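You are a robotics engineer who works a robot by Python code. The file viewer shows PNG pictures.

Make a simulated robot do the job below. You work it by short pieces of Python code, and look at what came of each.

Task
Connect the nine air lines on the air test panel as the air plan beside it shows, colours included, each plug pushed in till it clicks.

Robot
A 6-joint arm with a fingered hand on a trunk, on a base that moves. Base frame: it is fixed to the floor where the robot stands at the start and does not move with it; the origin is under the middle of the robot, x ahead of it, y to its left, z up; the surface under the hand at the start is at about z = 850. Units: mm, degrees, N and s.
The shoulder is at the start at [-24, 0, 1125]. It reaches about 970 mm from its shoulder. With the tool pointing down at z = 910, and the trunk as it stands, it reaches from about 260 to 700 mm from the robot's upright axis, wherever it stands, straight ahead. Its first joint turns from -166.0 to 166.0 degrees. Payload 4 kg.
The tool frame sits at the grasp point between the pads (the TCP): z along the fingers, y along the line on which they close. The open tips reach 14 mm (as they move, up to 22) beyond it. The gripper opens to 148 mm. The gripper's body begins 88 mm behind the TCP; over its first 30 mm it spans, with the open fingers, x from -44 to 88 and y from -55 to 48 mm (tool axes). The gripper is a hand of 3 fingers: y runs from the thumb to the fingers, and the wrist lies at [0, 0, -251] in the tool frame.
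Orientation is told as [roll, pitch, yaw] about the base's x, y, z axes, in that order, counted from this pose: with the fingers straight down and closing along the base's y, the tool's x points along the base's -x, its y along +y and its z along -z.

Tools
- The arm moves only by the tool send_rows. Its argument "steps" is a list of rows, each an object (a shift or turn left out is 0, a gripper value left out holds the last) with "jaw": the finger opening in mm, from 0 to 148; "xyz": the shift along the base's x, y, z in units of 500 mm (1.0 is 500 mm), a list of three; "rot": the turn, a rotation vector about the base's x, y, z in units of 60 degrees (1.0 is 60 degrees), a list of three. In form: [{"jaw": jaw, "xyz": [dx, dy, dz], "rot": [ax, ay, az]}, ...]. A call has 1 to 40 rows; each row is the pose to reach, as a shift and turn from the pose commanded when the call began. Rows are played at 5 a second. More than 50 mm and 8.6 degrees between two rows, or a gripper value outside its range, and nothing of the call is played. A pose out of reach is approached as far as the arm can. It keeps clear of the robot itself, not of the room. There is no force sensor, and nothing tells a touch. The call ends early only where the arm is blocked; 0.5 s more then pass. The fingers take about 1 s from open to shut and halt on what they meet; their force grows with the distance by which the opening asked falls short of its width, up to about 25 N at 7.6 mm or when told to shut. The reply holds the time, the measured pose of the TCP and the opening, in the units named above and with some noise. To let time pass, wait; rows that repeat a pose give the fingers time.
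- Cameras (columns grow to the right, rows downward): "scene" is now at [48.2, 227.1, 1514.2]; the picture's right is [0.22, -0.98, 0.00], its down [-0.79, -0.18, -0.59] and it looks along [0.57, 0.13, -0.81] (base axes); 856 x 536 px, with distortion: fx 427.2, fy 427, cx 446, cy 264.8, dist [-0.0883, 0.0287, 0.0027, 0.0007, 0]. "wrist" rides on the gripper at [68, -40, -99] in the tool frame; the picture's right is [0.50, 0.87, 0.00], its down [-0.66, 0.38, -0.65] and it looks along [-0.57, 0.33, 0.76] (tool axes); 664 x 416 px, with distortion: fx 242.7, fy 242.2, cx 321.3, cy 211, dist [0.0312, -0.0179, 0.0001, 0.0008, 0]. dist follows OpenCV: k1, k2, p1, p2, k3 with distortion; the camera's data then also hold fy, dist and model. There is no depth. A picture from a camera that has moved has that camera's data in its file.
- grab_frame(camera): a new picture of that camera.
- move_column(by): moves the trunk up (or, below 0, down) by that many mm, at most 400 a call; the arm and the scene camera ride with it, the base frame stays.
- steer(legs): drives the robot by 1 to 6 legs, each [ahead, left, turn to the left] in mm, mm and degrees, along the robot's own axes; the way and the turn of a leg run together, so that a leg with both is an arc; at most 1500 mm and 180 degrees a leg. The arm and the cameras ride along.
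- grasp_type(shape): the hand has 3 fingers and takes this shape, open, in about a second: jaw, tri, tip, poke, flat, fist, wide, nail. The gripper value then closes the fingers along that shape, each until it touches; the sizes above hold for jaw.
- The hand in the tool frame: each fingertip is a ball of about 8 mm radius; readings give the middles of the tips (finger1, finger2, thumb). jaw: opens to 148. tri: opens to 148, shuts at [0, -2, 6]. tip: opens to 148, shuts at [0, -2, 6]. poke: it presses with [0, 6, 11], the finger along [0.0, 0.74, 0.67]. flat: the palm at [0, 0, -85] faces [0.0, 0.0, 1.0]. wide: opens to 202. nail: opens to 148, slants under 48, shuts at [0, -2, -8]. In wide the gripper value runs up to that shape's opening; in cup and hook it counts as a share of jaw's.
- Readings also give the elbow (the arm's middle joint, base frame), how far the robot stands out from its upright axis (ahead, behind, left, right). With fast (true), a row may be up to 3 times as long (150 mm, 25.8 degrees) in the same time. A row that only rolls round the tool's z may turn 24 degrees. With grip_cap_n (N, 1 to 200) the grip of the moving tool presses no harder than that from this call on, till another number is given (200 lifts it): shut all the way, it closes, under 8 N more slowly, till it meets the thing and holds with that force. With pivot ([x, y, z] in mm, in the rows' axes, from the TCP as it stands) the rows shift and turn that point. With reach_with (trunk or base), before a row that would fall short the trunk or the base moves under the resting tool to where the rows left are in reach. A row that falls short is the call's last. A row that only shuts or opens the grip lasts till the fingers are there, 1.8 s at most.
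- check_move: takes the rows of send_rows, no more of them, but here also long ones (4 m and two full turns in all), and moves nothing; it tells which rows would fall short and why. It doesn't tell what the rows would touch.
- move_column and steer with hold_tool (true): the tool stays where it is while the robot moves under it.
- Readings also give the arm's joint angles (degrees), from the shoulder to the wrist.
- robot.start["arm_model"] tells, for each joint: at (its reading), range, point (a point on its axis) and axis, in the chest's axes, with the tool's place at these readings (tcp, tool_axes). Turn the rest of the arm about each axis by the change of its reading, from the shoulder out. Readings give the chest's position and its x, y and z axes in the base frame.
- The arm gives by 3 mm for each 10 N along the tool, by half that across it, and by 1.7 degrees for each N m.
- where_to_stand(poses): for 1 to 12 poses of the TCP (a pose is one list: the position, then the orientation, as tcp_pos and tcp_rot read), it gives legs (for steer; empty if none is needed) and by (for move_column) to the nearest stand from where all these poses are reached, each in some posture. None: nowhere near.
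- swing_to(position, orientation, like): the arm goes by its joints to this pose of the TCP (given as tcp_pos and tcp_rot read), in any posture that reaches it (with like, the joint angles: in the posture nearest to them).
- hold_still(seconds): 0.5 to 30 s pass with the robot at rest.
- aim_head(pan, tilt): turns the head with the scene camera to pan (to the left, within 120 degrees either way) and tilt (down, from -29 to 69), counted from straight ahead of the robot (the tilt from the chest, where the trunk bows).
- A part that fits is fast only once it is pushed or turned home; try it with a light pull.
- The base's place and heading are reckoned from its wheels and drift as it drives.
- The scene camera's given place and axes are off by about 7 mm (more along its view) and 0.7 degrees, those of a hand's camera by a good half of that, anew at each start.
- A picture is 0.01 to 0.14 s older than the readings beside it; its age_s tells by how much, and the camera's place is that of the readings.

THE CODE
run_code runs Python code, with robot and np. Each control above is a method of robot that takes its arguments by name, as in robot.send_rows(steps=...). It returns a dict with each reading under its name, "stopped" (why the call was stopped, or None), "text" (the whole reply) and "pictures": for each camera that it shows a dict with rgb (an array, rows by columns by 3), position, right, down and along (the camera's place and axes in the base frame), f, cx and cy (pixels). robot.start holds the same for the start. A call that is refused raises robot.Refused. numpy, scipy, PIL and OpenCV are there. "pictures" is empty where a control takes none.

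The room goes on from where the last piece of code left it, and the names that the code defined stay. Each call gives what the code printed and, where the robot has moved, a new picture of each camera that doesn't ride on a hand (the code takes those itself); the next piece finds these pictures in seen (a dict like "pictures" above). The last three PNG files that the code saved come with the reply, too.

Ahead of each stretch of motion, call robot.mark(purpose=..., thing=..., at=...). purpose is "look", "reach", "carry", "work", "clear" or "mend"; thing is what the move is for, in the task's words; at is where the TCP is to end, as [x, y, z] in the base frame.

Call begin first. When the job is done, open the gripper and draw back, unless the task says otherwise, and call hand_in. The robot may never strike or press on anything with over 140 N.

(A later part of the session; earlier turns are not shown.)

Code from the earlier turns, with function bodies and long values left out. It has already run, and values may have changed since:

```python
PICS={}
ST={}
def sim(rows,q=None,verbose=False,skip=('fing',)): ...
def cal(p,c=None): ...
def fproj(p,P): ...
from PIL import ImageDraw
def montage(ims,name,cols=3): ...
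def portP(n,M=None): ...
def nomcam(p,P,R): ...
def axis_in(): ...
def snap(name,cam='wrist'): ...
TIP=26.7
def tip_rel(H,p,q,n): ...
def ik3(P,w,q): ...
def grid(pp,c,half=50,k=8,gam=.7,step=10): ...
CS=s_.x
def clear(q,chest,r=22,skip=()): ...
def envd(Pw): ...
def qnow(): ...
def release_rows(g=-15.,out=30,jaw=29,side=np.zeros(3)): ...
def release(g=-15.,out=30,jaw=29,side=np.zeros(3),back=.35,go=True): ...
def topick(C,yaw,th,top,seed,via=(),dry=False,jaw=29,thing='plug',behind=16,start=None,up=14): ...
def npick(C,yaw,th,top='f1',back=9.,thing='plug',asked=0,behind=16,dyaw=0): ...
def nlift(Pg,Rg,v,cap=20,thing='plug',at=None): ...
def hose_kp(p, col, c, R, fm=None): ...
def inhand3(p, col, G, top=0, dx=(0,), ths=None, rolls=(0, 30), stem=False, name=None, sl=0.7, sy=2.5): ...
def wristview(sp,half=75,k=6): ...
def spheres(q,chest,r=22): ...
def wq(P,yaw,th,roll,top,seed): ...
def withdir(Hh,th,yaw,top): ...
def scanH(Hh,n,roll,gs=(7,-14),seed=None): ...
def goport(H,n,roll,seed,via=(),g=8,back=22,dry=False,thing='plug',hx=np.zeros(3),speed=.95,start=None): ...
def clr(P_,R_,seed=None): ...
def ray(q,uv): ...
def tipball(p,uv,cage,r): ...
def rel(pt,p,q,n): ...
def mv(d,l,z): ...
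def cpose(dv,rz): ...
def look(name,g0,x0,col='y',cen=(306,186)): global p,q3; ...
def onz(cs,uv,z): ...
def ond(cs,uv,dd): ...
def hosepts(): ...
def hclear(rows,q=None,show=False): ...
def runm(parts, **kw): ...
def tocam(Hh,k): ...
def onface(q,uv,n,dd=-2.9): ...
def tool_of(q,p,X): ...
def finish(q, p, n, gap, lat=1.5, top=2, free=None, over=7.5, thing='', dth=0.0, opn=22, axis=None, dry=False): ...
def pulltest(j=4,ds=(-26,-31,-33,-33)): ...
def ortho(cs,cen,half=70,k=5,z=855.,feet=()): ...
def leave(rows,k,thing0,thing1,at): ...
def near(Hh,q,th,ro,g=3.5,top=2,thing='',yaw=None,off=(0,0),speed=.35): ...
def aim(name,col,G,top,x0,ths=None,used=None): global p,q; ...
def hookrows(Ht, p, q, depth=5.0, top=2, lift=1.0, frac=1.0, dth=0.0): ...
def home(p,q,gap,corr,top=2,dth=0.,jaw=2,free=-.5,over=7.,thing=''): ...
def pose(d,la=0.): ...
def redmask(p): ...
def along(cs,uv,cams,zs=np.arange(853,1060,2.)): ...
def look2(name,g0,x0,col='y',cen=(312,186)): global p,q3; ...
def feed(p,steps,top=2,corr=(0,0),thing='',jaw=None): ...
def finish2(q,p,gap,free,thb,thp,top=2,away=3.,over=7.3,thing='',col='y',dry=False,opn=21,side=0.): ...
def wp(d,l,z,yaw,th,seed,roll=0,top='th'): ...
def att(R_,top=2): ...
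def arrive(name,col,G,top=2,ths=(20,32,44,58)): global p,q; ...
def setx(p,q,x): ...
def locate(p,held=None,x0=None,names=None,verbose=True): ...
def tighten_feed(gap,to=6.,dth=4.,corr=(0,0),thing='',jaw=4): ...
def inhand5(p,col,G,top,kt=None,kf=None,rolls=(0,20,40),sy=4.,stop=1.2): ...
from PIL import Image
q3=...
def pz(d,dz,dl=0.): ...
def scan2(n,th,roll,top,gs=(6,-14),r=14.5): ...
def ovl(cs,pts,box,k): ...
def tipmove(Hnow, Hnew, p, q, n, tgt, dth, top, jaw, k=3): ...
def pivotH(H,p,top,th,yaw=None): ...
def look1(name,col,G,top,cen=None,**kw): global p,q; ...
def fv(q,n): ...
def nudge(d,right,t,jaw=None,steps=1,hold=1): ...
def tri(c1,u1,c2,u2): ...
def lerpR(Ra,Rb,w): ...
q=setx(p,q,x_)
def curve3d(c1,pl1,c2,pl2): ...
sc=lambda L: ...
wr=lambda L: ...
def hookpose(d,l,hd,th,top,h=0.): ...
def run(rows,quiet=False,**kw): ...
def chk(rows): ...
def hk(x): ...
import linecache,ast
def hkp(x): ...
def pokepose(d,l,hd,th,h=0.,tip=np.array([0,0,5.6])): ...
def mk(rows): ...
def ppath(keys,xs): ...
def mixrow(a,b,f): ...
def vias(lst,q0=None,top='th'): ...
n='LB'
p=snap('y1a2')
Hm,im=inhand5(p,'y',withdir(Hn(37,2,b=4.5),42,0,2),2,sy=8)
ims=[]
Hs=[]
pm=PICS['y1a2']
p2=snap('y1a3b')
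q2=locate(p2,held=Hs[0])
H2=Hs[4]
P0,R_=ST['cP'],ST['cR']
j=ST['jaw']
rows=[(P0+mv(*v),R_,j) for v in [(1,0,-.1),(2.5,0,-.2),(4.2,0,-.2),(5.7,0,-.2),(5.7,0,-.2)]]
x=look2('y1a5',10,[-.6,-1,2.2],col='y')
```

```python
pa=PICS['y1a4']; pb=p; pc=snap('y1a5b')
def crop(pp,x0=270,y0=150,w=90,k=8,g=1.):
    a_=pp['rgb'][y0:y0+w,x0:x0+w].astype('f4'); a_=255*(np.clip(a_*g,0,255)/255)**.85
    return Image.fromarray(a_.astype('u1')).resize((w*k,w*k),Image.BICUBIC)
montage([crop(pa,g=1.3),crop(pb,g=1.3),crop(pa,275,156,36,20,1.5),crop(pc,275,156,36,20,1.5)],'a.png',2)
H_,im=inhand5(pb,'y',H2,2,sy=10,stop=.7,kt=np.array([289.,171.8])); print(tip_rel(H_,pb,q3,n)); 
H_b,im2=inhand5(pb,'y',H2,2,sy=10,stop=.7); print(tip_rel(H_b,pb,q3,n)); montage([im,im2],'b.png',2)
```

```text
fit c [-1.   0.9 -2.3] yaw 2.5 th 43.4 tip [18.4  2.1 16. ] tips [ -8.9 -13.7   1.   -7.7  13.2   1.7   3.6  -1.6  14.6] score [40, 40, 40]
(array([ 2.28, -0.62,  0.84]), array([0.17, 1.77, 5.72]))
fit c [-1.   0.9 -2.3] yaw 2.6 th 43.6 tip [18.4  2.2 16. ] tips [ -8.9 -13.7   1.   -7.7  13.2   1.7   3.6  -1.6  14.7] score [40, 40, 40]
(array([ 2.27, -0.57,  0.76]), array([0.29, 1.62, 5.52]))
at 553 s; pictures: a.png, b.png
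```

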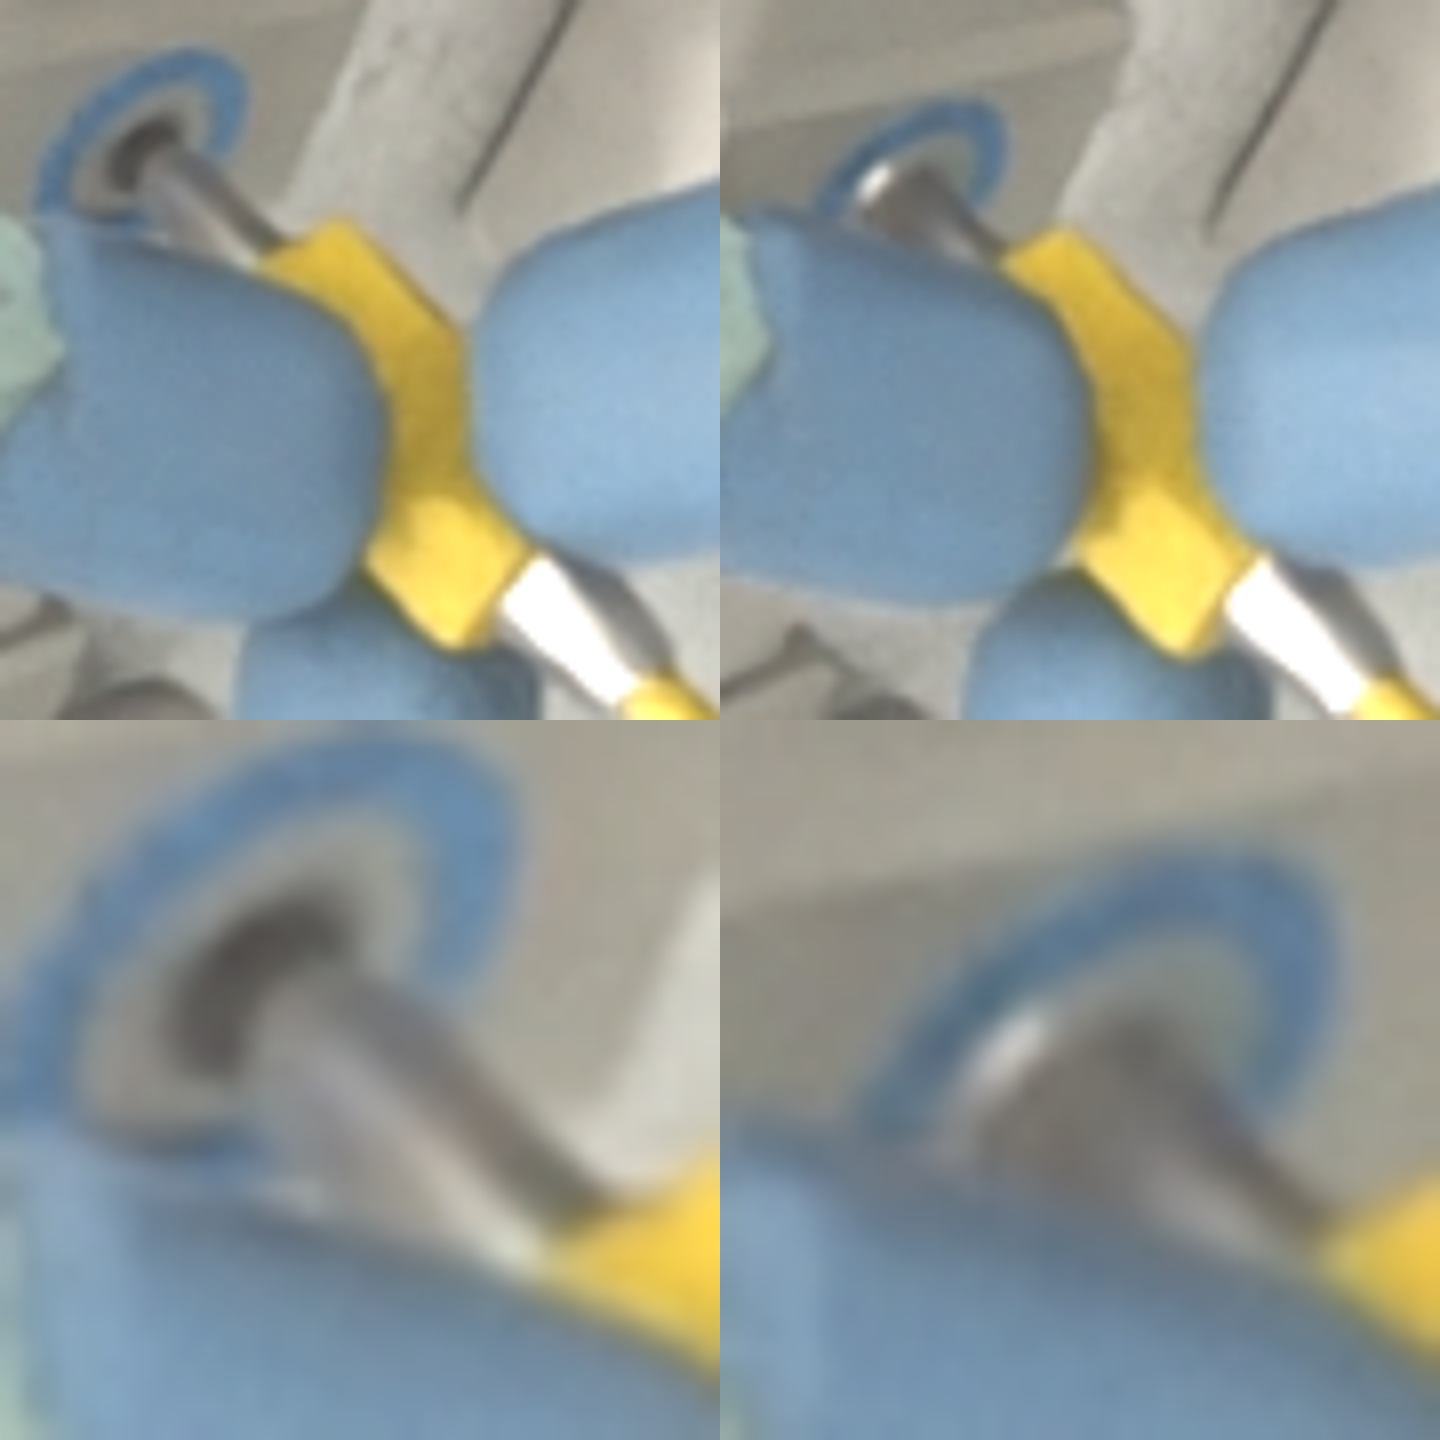

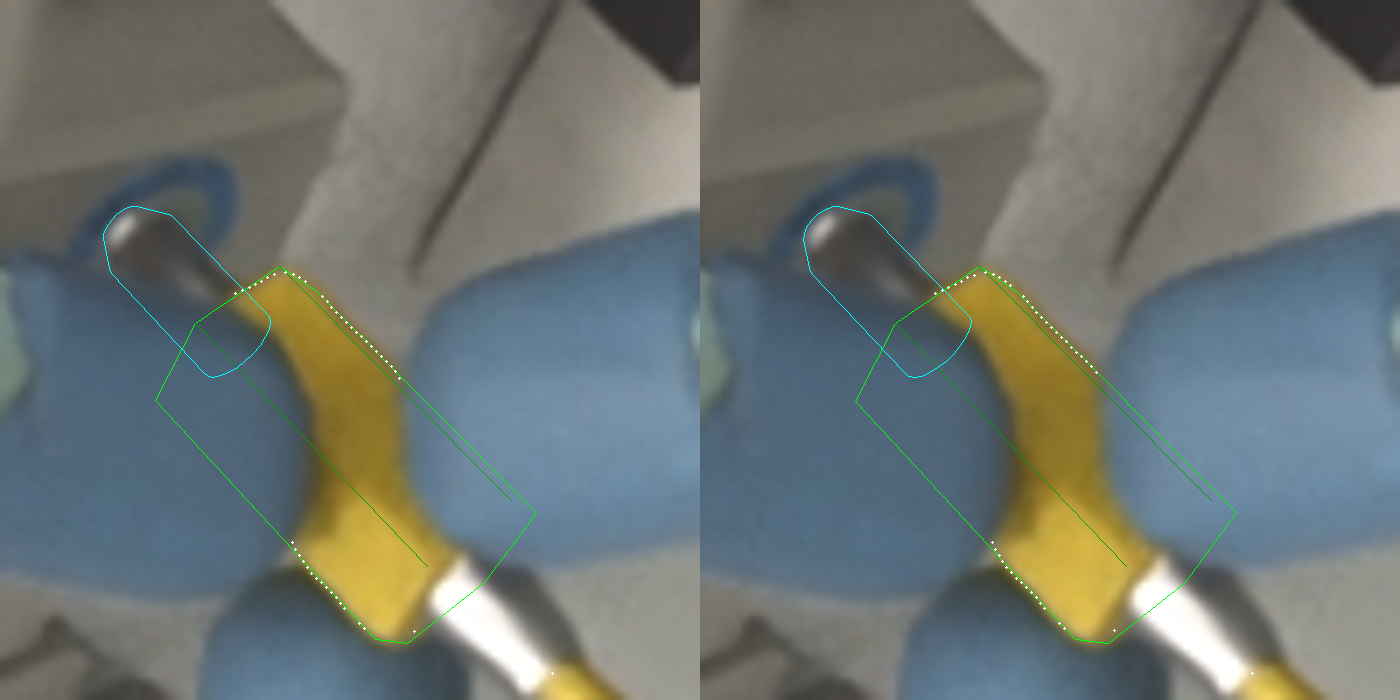

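```python
fr=[robot.grab_frame(camera='scene')['pictures']['scene'] for _ in range(6)]
av=np.mean([f_['rgb'].astype('f4') for f_ in fr],0)
cs=cal(fr[0],CS); c_=fproj(cs,np.array([portP('LB'),portP('LB')-axis_in()*11,portP('LB')-axis_in()*36])); print(c_)
a_=Image.fromarray(np.clip(av[125:185,470:530]*1.15,0,255).astype('u1')).resize((900,900),Image.BICUBIC)
fw=[robot.grab_frame(camera='wrist')['pictures']['wrist']['rgb'].astype('f4') for _ in range(8)]
b_=Image.fromarray(np.clip(np.mean(fw,0)[156:192,275:311]*1.6,0,255).astype('u1')).resize((900,900),Image.LANCZOS)
montage([a_,b_],'a.png',2)
montage([crop(PICS[k_],277,156,36,14,1.5) for k_ in ['y2b5','b1b5','b1b6','y1a5']],'b.png',4)
```

```text
[[494.42 153.11]
 [496.77 157.19]
 [502.27 166.78]]
at 553 s; pictures: a.png
```

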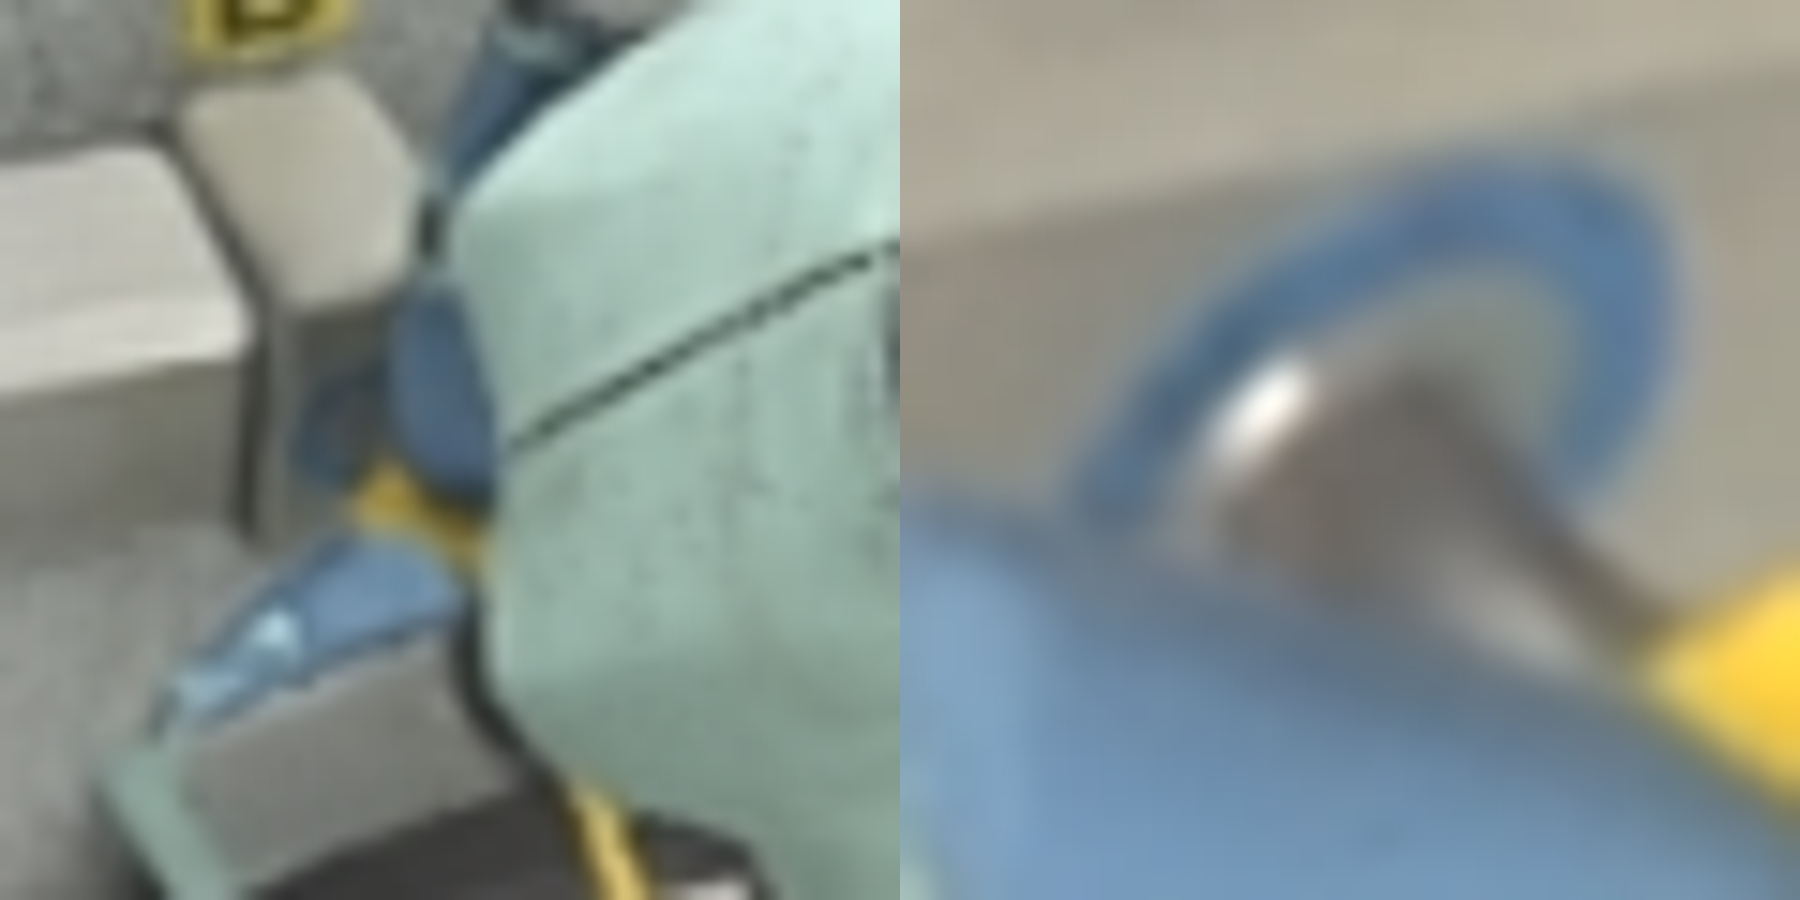

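```python
P0,R_=ST['cP'],ST['cR']; j=ST['jaw']
run([(P0+mv(1,.15,-.2),R_,j),(P0+mv(2,.3,-.4),R_,j),(P0+mv(2,.3,-.4),R_,j)]); print(ST['tips'].ravel()); x=look2('y1a6',9.5,[-1.2,-1.5,2.5],col='y'); print(x)
```

```text
t 553.9 tcp [ 732.62  -34.41 1065.9 ] err [-3.54  0.79  3.27] rot err 0.19 open 13.4 q [ -6.3  15.3 111.7  83.7  12.3  96.6]
[ 13.1   5.9  -9.2 -13.1   7.2  -8.5   0.  -10.8 -10.1]
LB gap 10.9 yaw 1.2 pitch 0.6 roll 19 score 45 rings {'LB': 23, 'TA': 8} hand off [-1.91 -1.44  2.56]
[array([-31.7, -14. ,  -1.4]), array([-31.4,  12.1,   1.5]), array([-20.2,  -3.5,  13. ])]
[10.87  1.25  0.55 19.3   0.17  0.14]
at 554 s; pictures: scene, a.png
```

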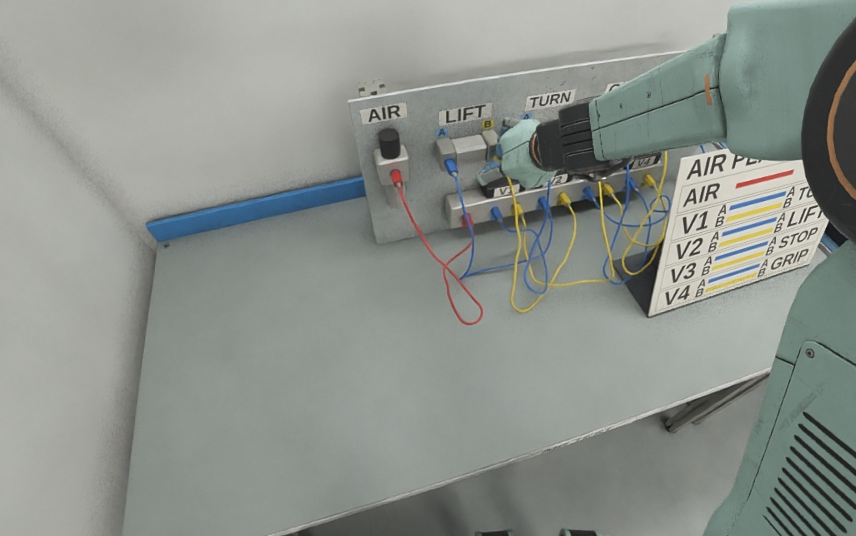

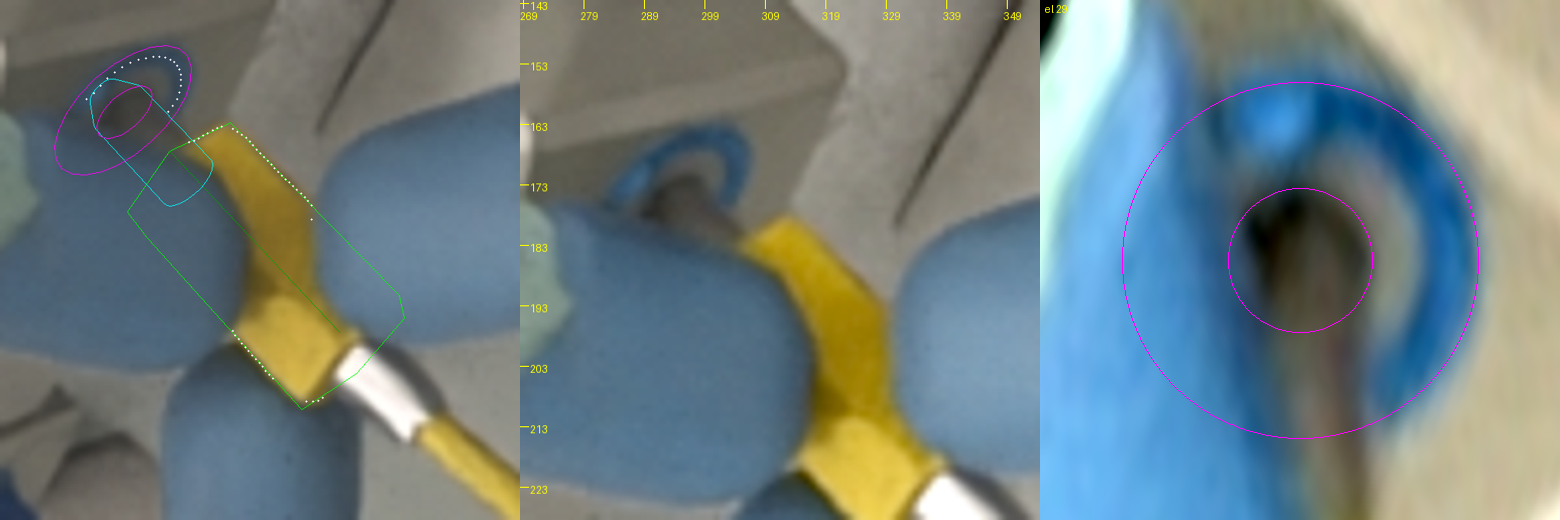

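```python
v_,u_=fv(q3,n); c=v_*-.6; print(c)
run([(ST['cP']+mv(*c),ST['cR'],4.5)],quiet=True,grip_cap_n=200)
feed(p,[(1.5,1.3),(3.,2.6),(4.4,4)],top=2,corr=(.2,.1),thing='yellow plug into LIFT B')
x=look2('y1a7',6.5,[-1.8,-1.2,2.4],col='y'); print(x)
```

```text
[0.   0.43 0.42]
[(-1, 'cyl', 'fing1t'), (24, 'plugs', 'fing3a'), (40, 'panel', 'fing2t'), (77, 'manif', 'fing0a')]
t 555.3 tcp [ 736.29  -34.37 1066.2 ] err [-4.36  0.4   2.3 ] rot err 0.25 open 12.7 q [ -6.5  15.6 113.6 111.   13.   69.4]
[ 13.    7.1  -7.9 -13.1   7.2  -8.5  -0.4  -7.9 -11.7]
LB gap 7.1 yaw 0.7 pitch -0.3 roll 10 score 37 rings {'LB': 22} hand off [-2.1  -1.63  2.54]
[array([-27.3, -13.2,  -2.6]), array([-27.1,  12.5,   2. ]), array([-20. ,  -2.5,  13.2])]
[ 7.06  0.69 -0.31  9.58 -0.16 -0.09]
at 555 s; pictures: scene, a.png
```

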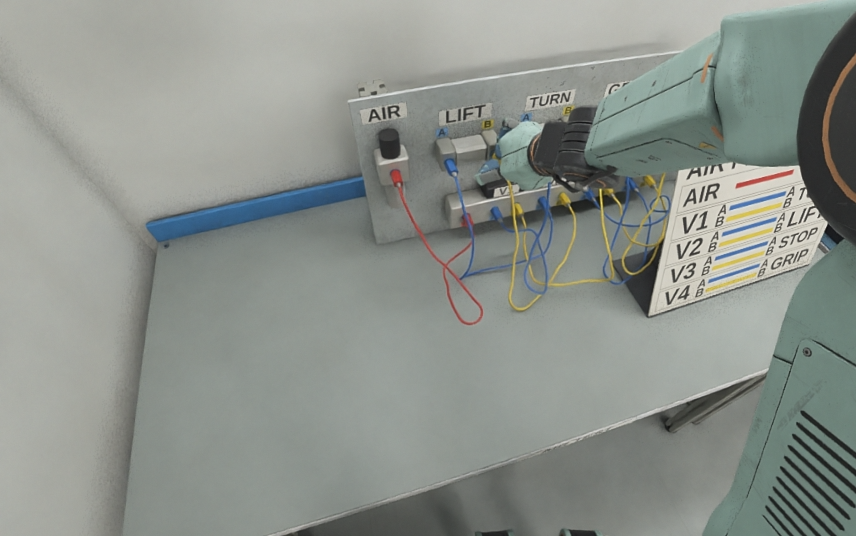

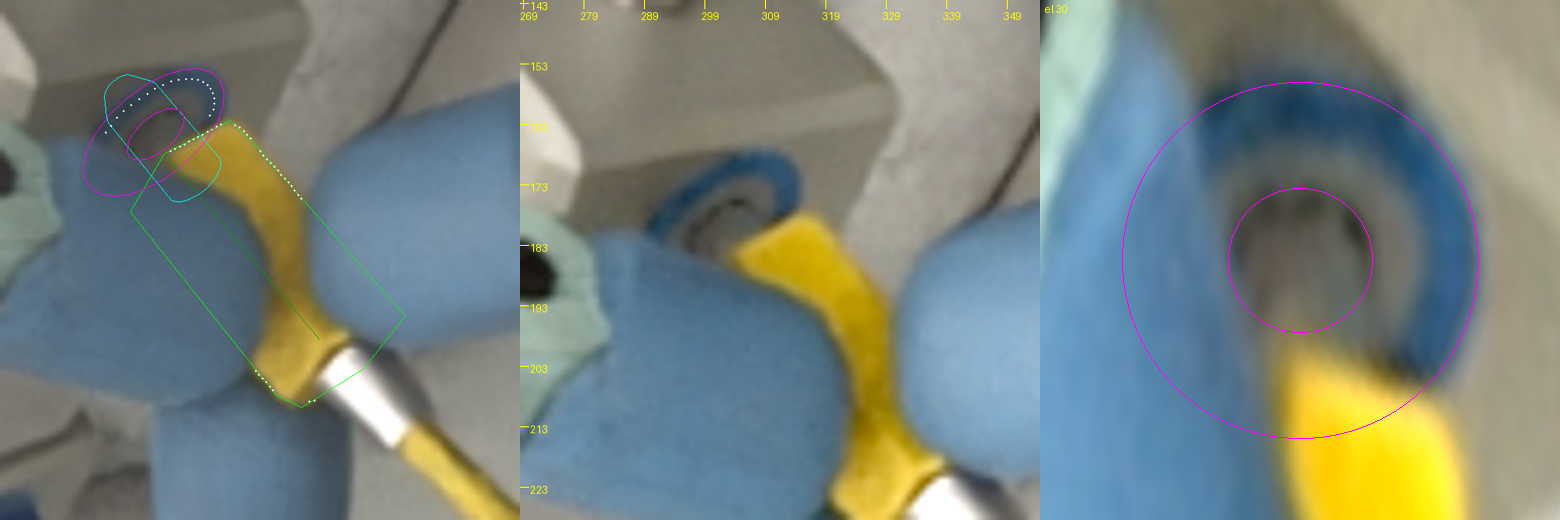

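```python
feed(p,[(1.2,.8)],top=2,corr=(0,0),thing='yellow plug into LIFT B')
x=look2('y1a8',6,[-2.1,-1.4,2.4],col='y'); print(x)
a,b=finish2(q3,p,x[0],[-.6,-1.2,2.3],49,51,top=2,thing='yellow plug into LIFT B',dry=True,opn=20,over=7.); sim(a+b); hclear(a+b); chk(a+b)
```

```text
[(-2, 'cyl', 'fing1t'), (24, 'plugs', 'fing3a'), (39, 'panel', 'fing2t'), (77, 'manif', 'fing0a')]
t 556.0 tcp [ 739.03  -34.98 1066.8 ] err [-2.82 -0.17  2.75] rot err 0.25 open 12.6 q [ -6.5  15.7 114.1 116.2  13.5  64.4]
[ 13.    7.1  -7.9 -13.1   7.2  -8.5  -0.4  -7.9 -11.7]
LB gap 5.4 yaw -3.0 pitch 3.6 roll 20 score 39 rings {'LB': 19} hand off [-2.28 -1.27  1.74]
[array([-26.3, -12.8,  -3.4]), array([-26.1,  12.9,   1.2]), array([-19.2,  -2.2,  12.5])]
[ 5.43 -2.97  3.59 20.01  0.    0.05]
from [-23.8  -0.2   0.7] 49.8 clear [(5, 'cyl', 'fing1t'), (27, 'plugs', 'fing3a')] [(9, 'cyl', 'fing1t'), (30, 'plugs', 'fing2a')] [(4, 'cyl', 'fing1t'), (27, 'plugs', 'fing3a'), (45, 'panel', 'fing2t')]
rows 11 end q [ -6.69  16.36 113.85 123.53  14.12  57.33] max dq 6 max err 0.0 clear (64, 'plugs', 'hand-92', 9)
hoses {'LA': (28, 'fing4b', 1), 'AIR': (106, 'fing4b', 3), '2A': (141, 'fing2a', 3), 'GA': (141, 'cam', 9), '2B': (166, 'fing4a', 1), '1B': (120, 'fing2a', 3), 'TB': (83, 'fing4a', 1), 'TA': (11, 'fing4a', 1)}
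every row is in reach
fingertips at the last pose, as now bent (base frame): [[712.0, 165.0, 1065.0], [706.0, 190.0, 1070.0], [716.0, 177.0, 1081.0]]
at 556 s; pictures: scene, a.png
```

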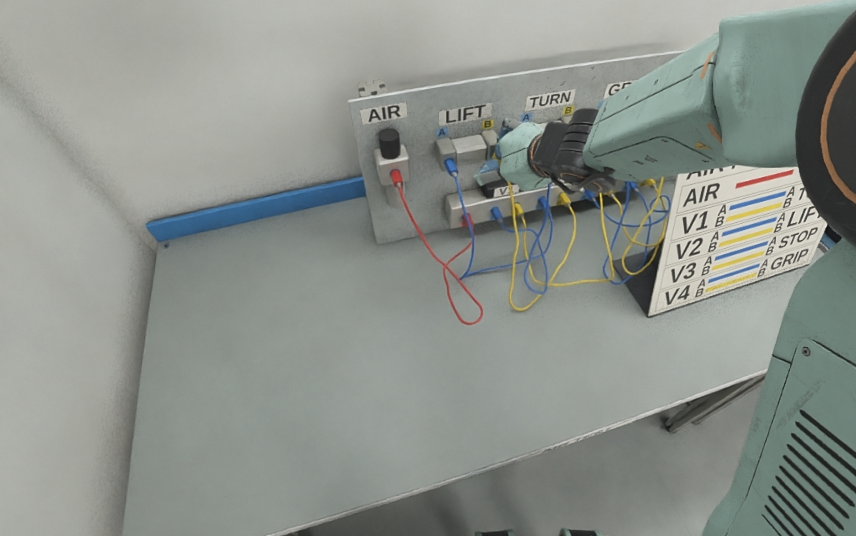

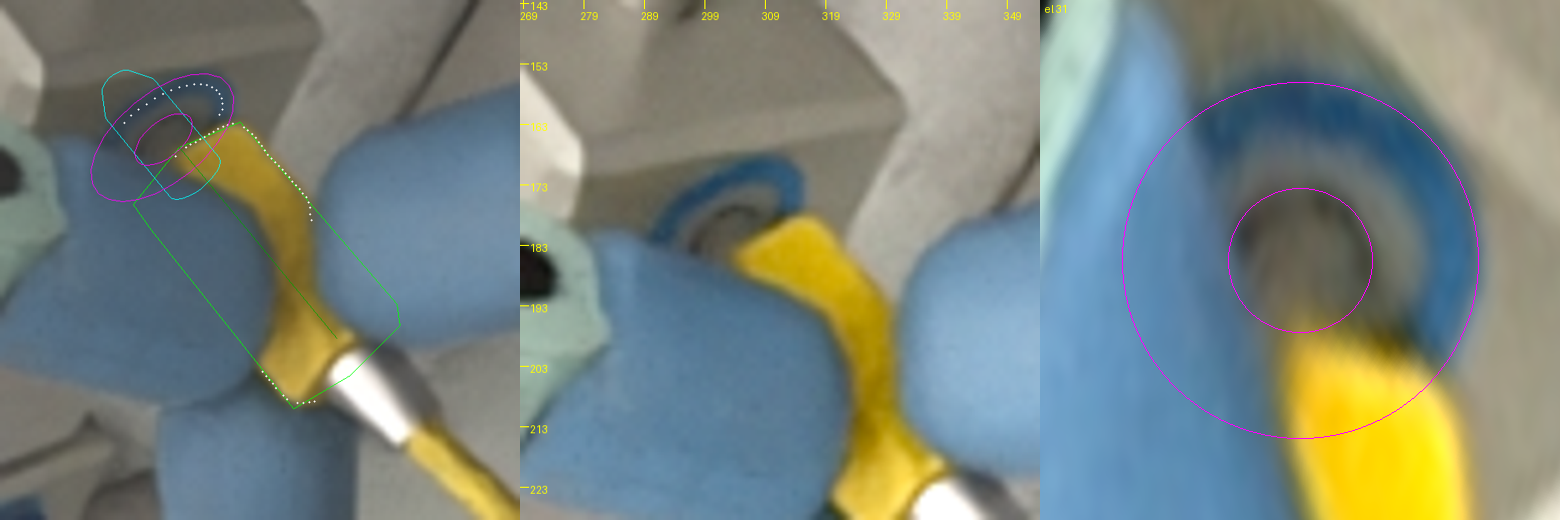

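```python
finish2(q3,p,6.1,[-1.1,-1.1,2.1],49,51,top=2,thing='yellow plug into LIFT B',opn=20,over=7.)
x=look2('y1a9',0.5,[-7,-1.2,2.5],col='y'); print(x)
```

```text
from [-24.3  -0.1   0.5] 49.8 clear [(5, 'cyl', 'fing1t'), (27, 'plugs', 'fing3a')] [(9, 'cyl', 'fing1t'), (30, 'plugs', 'fing2a')] [(4, 'cyl', 'fing1t'), (26, 'plugs', 'fing3a'), (45, 'panel', 'fing2t')]
t 559.4 tcp [ 735.17  -34.97 1067.5 ] err [-9.16  0.09  2.24] rot err 0.37 open 10.9 q [ -6.3  15.5 114.8 120.8  14.4  59.8]
[ 12.1   8.   -8.  -12.    7.9  -8.1   0.6  -8.7 -11.3]
no rings
LB gap 2.9 yaw 0.6 pitch -0.4 roll 14 score 54 rings {} hand off [-9.35 -0.7   2.  ]
[array([-31.5, -11.4,  -2.7]), array([-30.9,  12.3,   1.5]), array([-23.3,  -2.9,  14. ])]
[ 2.89  0.56 -0.41 13.57  0.06 -0.04]
at 559 s; pictures: scene, a.png
```

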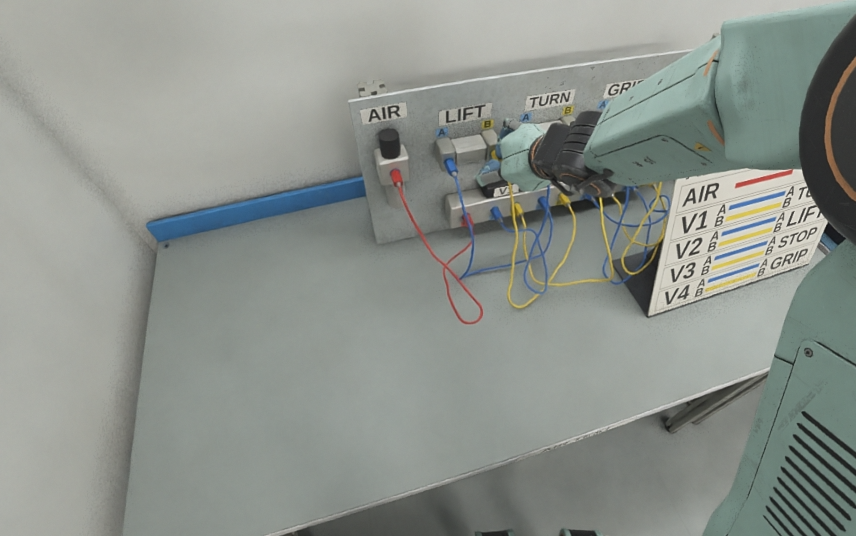

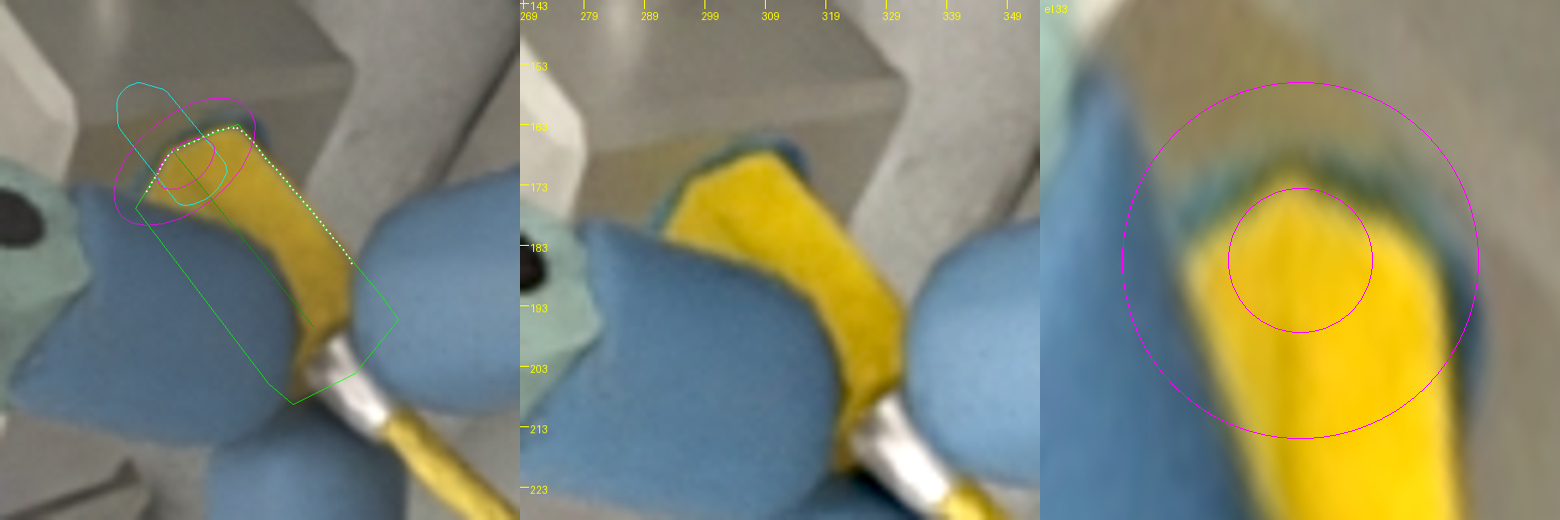

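```python
pulltest(4,(-27,-31,-33.5,-33.5)); x=look2('y1a10',0.5,[-.5,-1,2],col='y'); print(x)
Image.fromarray(p['rgb']).resize((1328,832),Image.BICUBIC).save('w.png')
def crop2(pp,x0,y0,w=44,k=11,g=1.3): return crop(pp,x0,y0,w,k,g)
montage([crop2(PICS['y2b7'],283,155),crop2(PICS['y2b8'],280,152),crop2(PICS['y1a9'],283,156),crop2(PICS['y1a10'],280,153)],'b.png',4)
```

```text
t 560.7 tcp [ 733.6   -34.29 1066.8 ] err [0.97 0.65 1.54] rot err 0.45 open 8.7 q [ -6.1  14.8 116.1 123.6  15.3  56.8]
[ 11.8   7.   -8.9 -11.1   5.8  -7.8   0.1  -9.9  -8.1]
no rings
LB gap 4.4 yaw 0.9 pitch -2.0 roll 10 score 52 rings {} hand off [-1.33 -0.7   2.  ]
[array([-35.3, -11.2,  -1.3]), array([-33. ,  11.2,   2.8]), array([-23.7,  -2.3,  13.1])]
[ 4.38  0.94 -2.05  9.75  0.13  0.04]
at 561 s; pictures: scene, a.png, w.png, b.png
```

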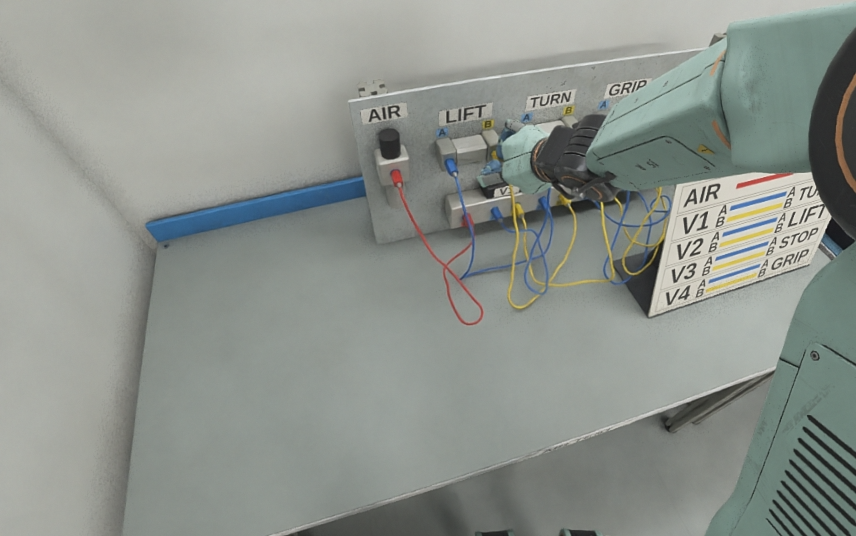

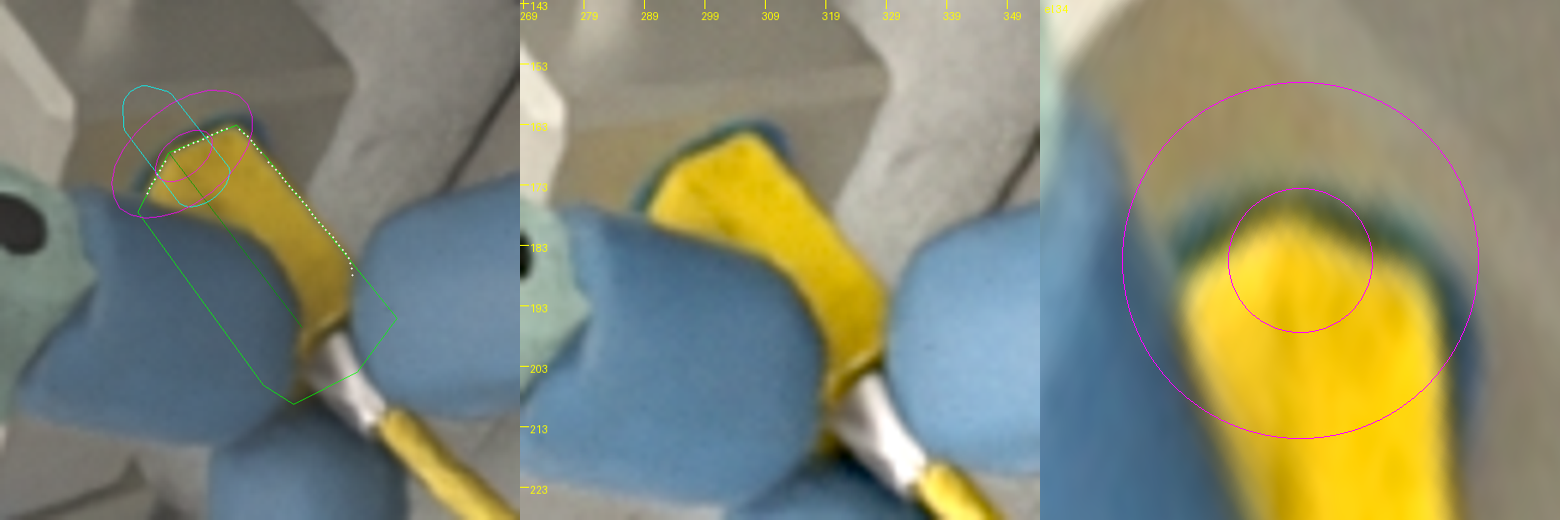

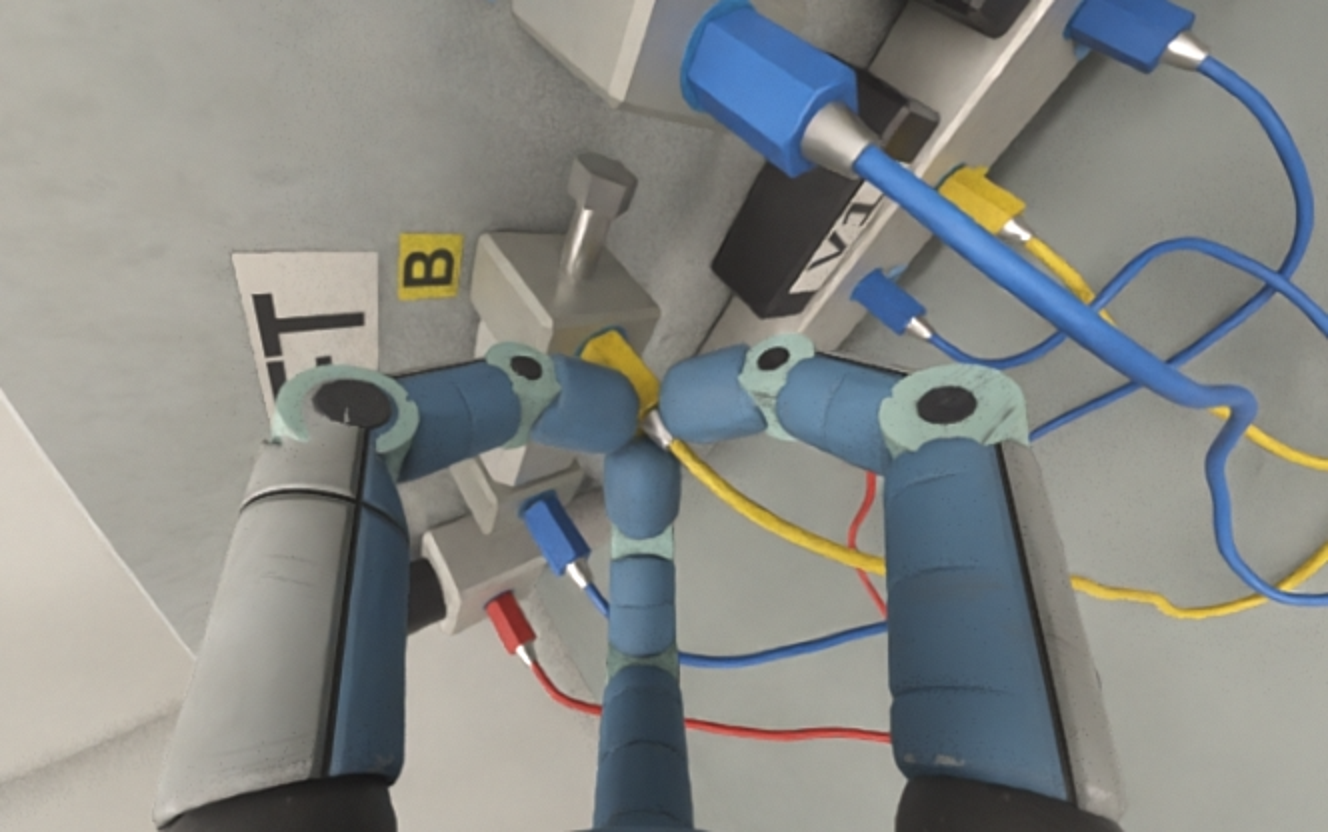

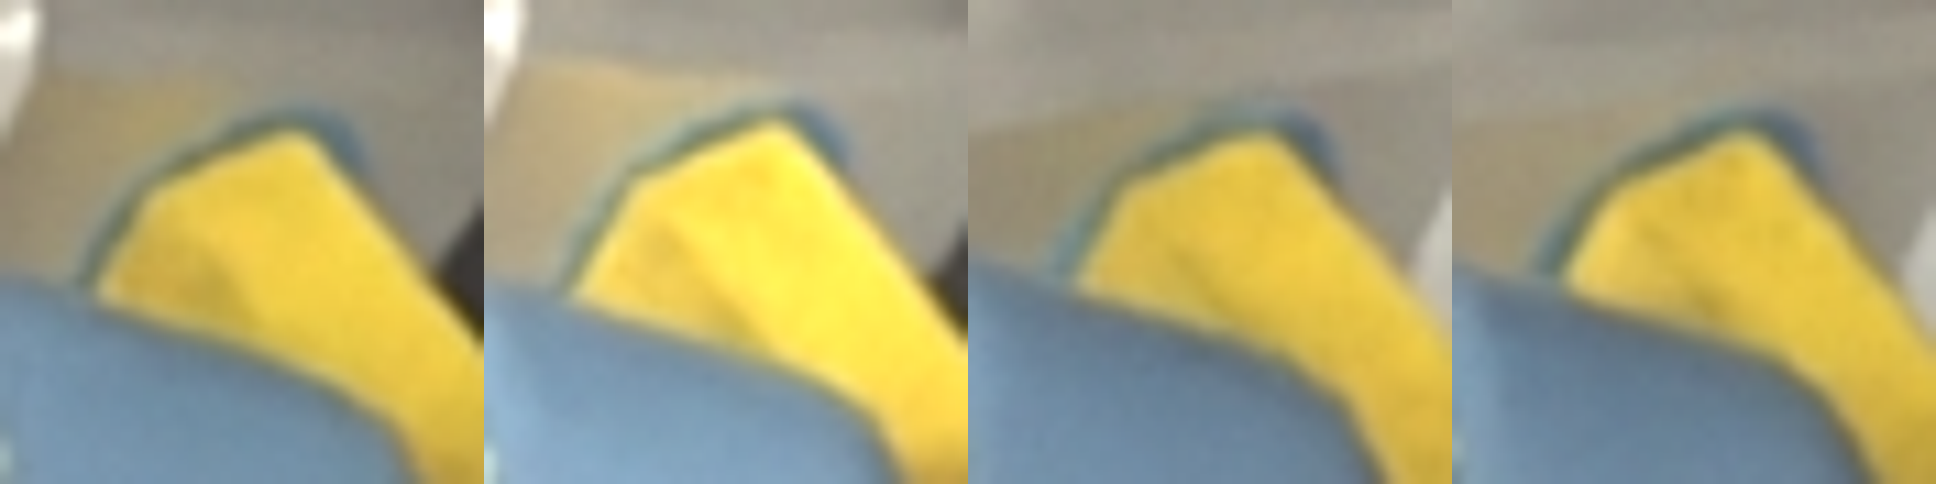

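```python
ks=list(PICS); print(ks)
import re
last=[]
for i in range(0,440):
    s_=''.join(linecache.getlines('code%d'%i))
    m=re.search(r"pulltest\(.*?look2\('(\w+)'",s_,re.S)
    if m and 'def pulltest' not in s_ and m.group(1) in PICS: last.append(m.group(1))
print(last)
ims=[]
for k_ in last+['y4a5']:
    pp=PICS[k_]; top_=2 if pp['tips'][2][2]<-0 and abs(att(pp['R'],2).count('x'))>=0 else 0
    im=crop(pp,272,148,100,4,1.2); ImageDraw.Draw(im).text((4,4),k_,fill=(255,0,0)); ims.append(im)
montage(ims,'a.png',5)
```

```text
['s0', 'w0', 's1', 's2', 's3', 's4', 'w1', 'w2', 'w3', 's5', 'w4', 'w5', 't0', 't1', 't2', 'g0', 'g1', 'g2', 'g3', 's6', 'i0', 's7', 'g4', 'c24', 'c20', 'c16', 'g5', 's8', 'n0', 's9', 'n1', 'n2', 'n3_5', 'n4', 'n5', 'n6', 'n7', 'n8', 'j0', 'j1', 'j2', 'j3', 'j4', 'i1', 'i2_2', 'i2_-2', 'i2_-6', 'i2_-10', 'i2_-12', 'i2_-14', 'i2_-16', 'i3', 'i4', 'k0', 'k4', 'k2', 'k-2', 'k-4', 'k5', 'k6', 'm0', 'm3', 'm0.5', 'm-2', 'm-4.5', 'm-7', 'm_pull', 'm_free', 'p0', 'p1', 'p2', 'p3', 'p4', 'q1.5', 'q-6', 'q-10', 'q-13', 'q_re', 'r5', 'r-1', 'r-4.5', 'r-6.5', 'r_ease', 'u0', 'u1', 'u-1', 'u-4.5', 'u-6.5', 'a0', 'a1', 'a2', 'a3', 'a4', 'b4a', 't', 'b4b', 'b4c', 'b4d', 'b4e', 'b4f', 'b4g', 'tmp', 'b4h', 'b4i', 'b4j', 's10', 'h1', 'h2', 'h3', 'h4', 'h5', 'h6', 'h7', 'h8', 'h9', 'h10', 'k1', 'k3', 'k7', 'k8', 'k9', 'k10', 's11', 'y4a', 'y4b', 'y4c', 's12', 's200', 'w200', 'w201', 's201', 'w202', 'w203', 'w204', 'w205', 'w206', 'w207', 'w208', 'w209', 's209', 'b3b1', 's210', 'b3b2', 'b3b3', 'b3b4', 'b3b5', 'b3b6', 'b3b7', 'b3b8', 'b3b9', 'b3b10', 'b3b11', 's211', 'y3a1', 'y3a2', 'y3a3', 's212', 'y3a4', 'y3a5', 'y3a6', 'y3a7', 'y3a8', 'y3a9', 'y3a10', 's213', 'y3b1', 'y3b2', 'y3b3', 'y3b4', 'y3b5', 'y3b6', 'y3b7', 'y3b8', 'y3b9', 'y3b10', 's214', 'b2b1', 's215',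 'b2b2', 'b2b3', 'b2b4', 'b2b5', 'b2b6', 'b2b7', 'b2b8', 'b2b9', 's216', 'b2a1', 'b2a2', 'b2a3', 'b2a4', 'b2a5', 'b2a6', 'b2a7', 'y4a0', 'y4a1', 'y4a2', 'y4a3', 'y4a4', 'y4a5', 'y4a6', 'y4a7', 'y4a8', 'b3a0', 'b3a1', 'b3a2', 'b3a3', 'b3a4', 'b3a5', 'b3a6', 'b3a7', 'b3a8', 'b3a9', 'b3a10', 'b3a11', 'b3a12', 'b3a13', 'b3a14', 'b3a15', 'b3a16', 'b3a17', 'b3a18', 'b3a19', 'y1b0', 'y1b1', 'y1b2', 'y1b3', 'y1b4', 'y1b5', 'y1b6', 'y1b7', 'y1b8', 'y2a0', 'y2a1', 'y2a2', 'y2a3', 'y2a4', 'y2a5', 'y2a6', 'y2a7', 'y2a8', 'y2a9', 'y2a10', 'y2a11', 'y2a12', 'b1a0', 'b1a1', 'b1a2', 'b1a3', 'b1a4', 'b1a4b', 'b1a5', 'b1a6', 'b1a7', 'b1a8', 'c1', 'c2', 'h0', 'hk0', 'hk1', 'hk2', 'pk0', 'pk1', 'pk2', 'pk3', 'y2b0', 'y2b1', 'y2b2', 'y2b3', 'y2b4', 'y2b5', 'y2b6', 'y2b7', 'y2b8', 'b1b0', 'b1b1', 'b1b2', 'b1b3', 'b1b4', 'b1b5', 'b1b6', 'b1b7', 'b1b8', 'b1b9', 'y1a0', 'y1a1', 'y1a2', 'y1a3', 'y1a3b', 'y1a4', 'y1a5', 'y1a5b', 'y1a6', 'y1a7', 'y1a8', 'y1a9', 'y1a10']
['y3b10', 'b2a7', 'y4a8', 'b3a19', 'y1b8', 'y2a12', 'b1a8', 'y2b8', 'b1b9', 'y1a10']
at 561 s; pictures: a.png
```

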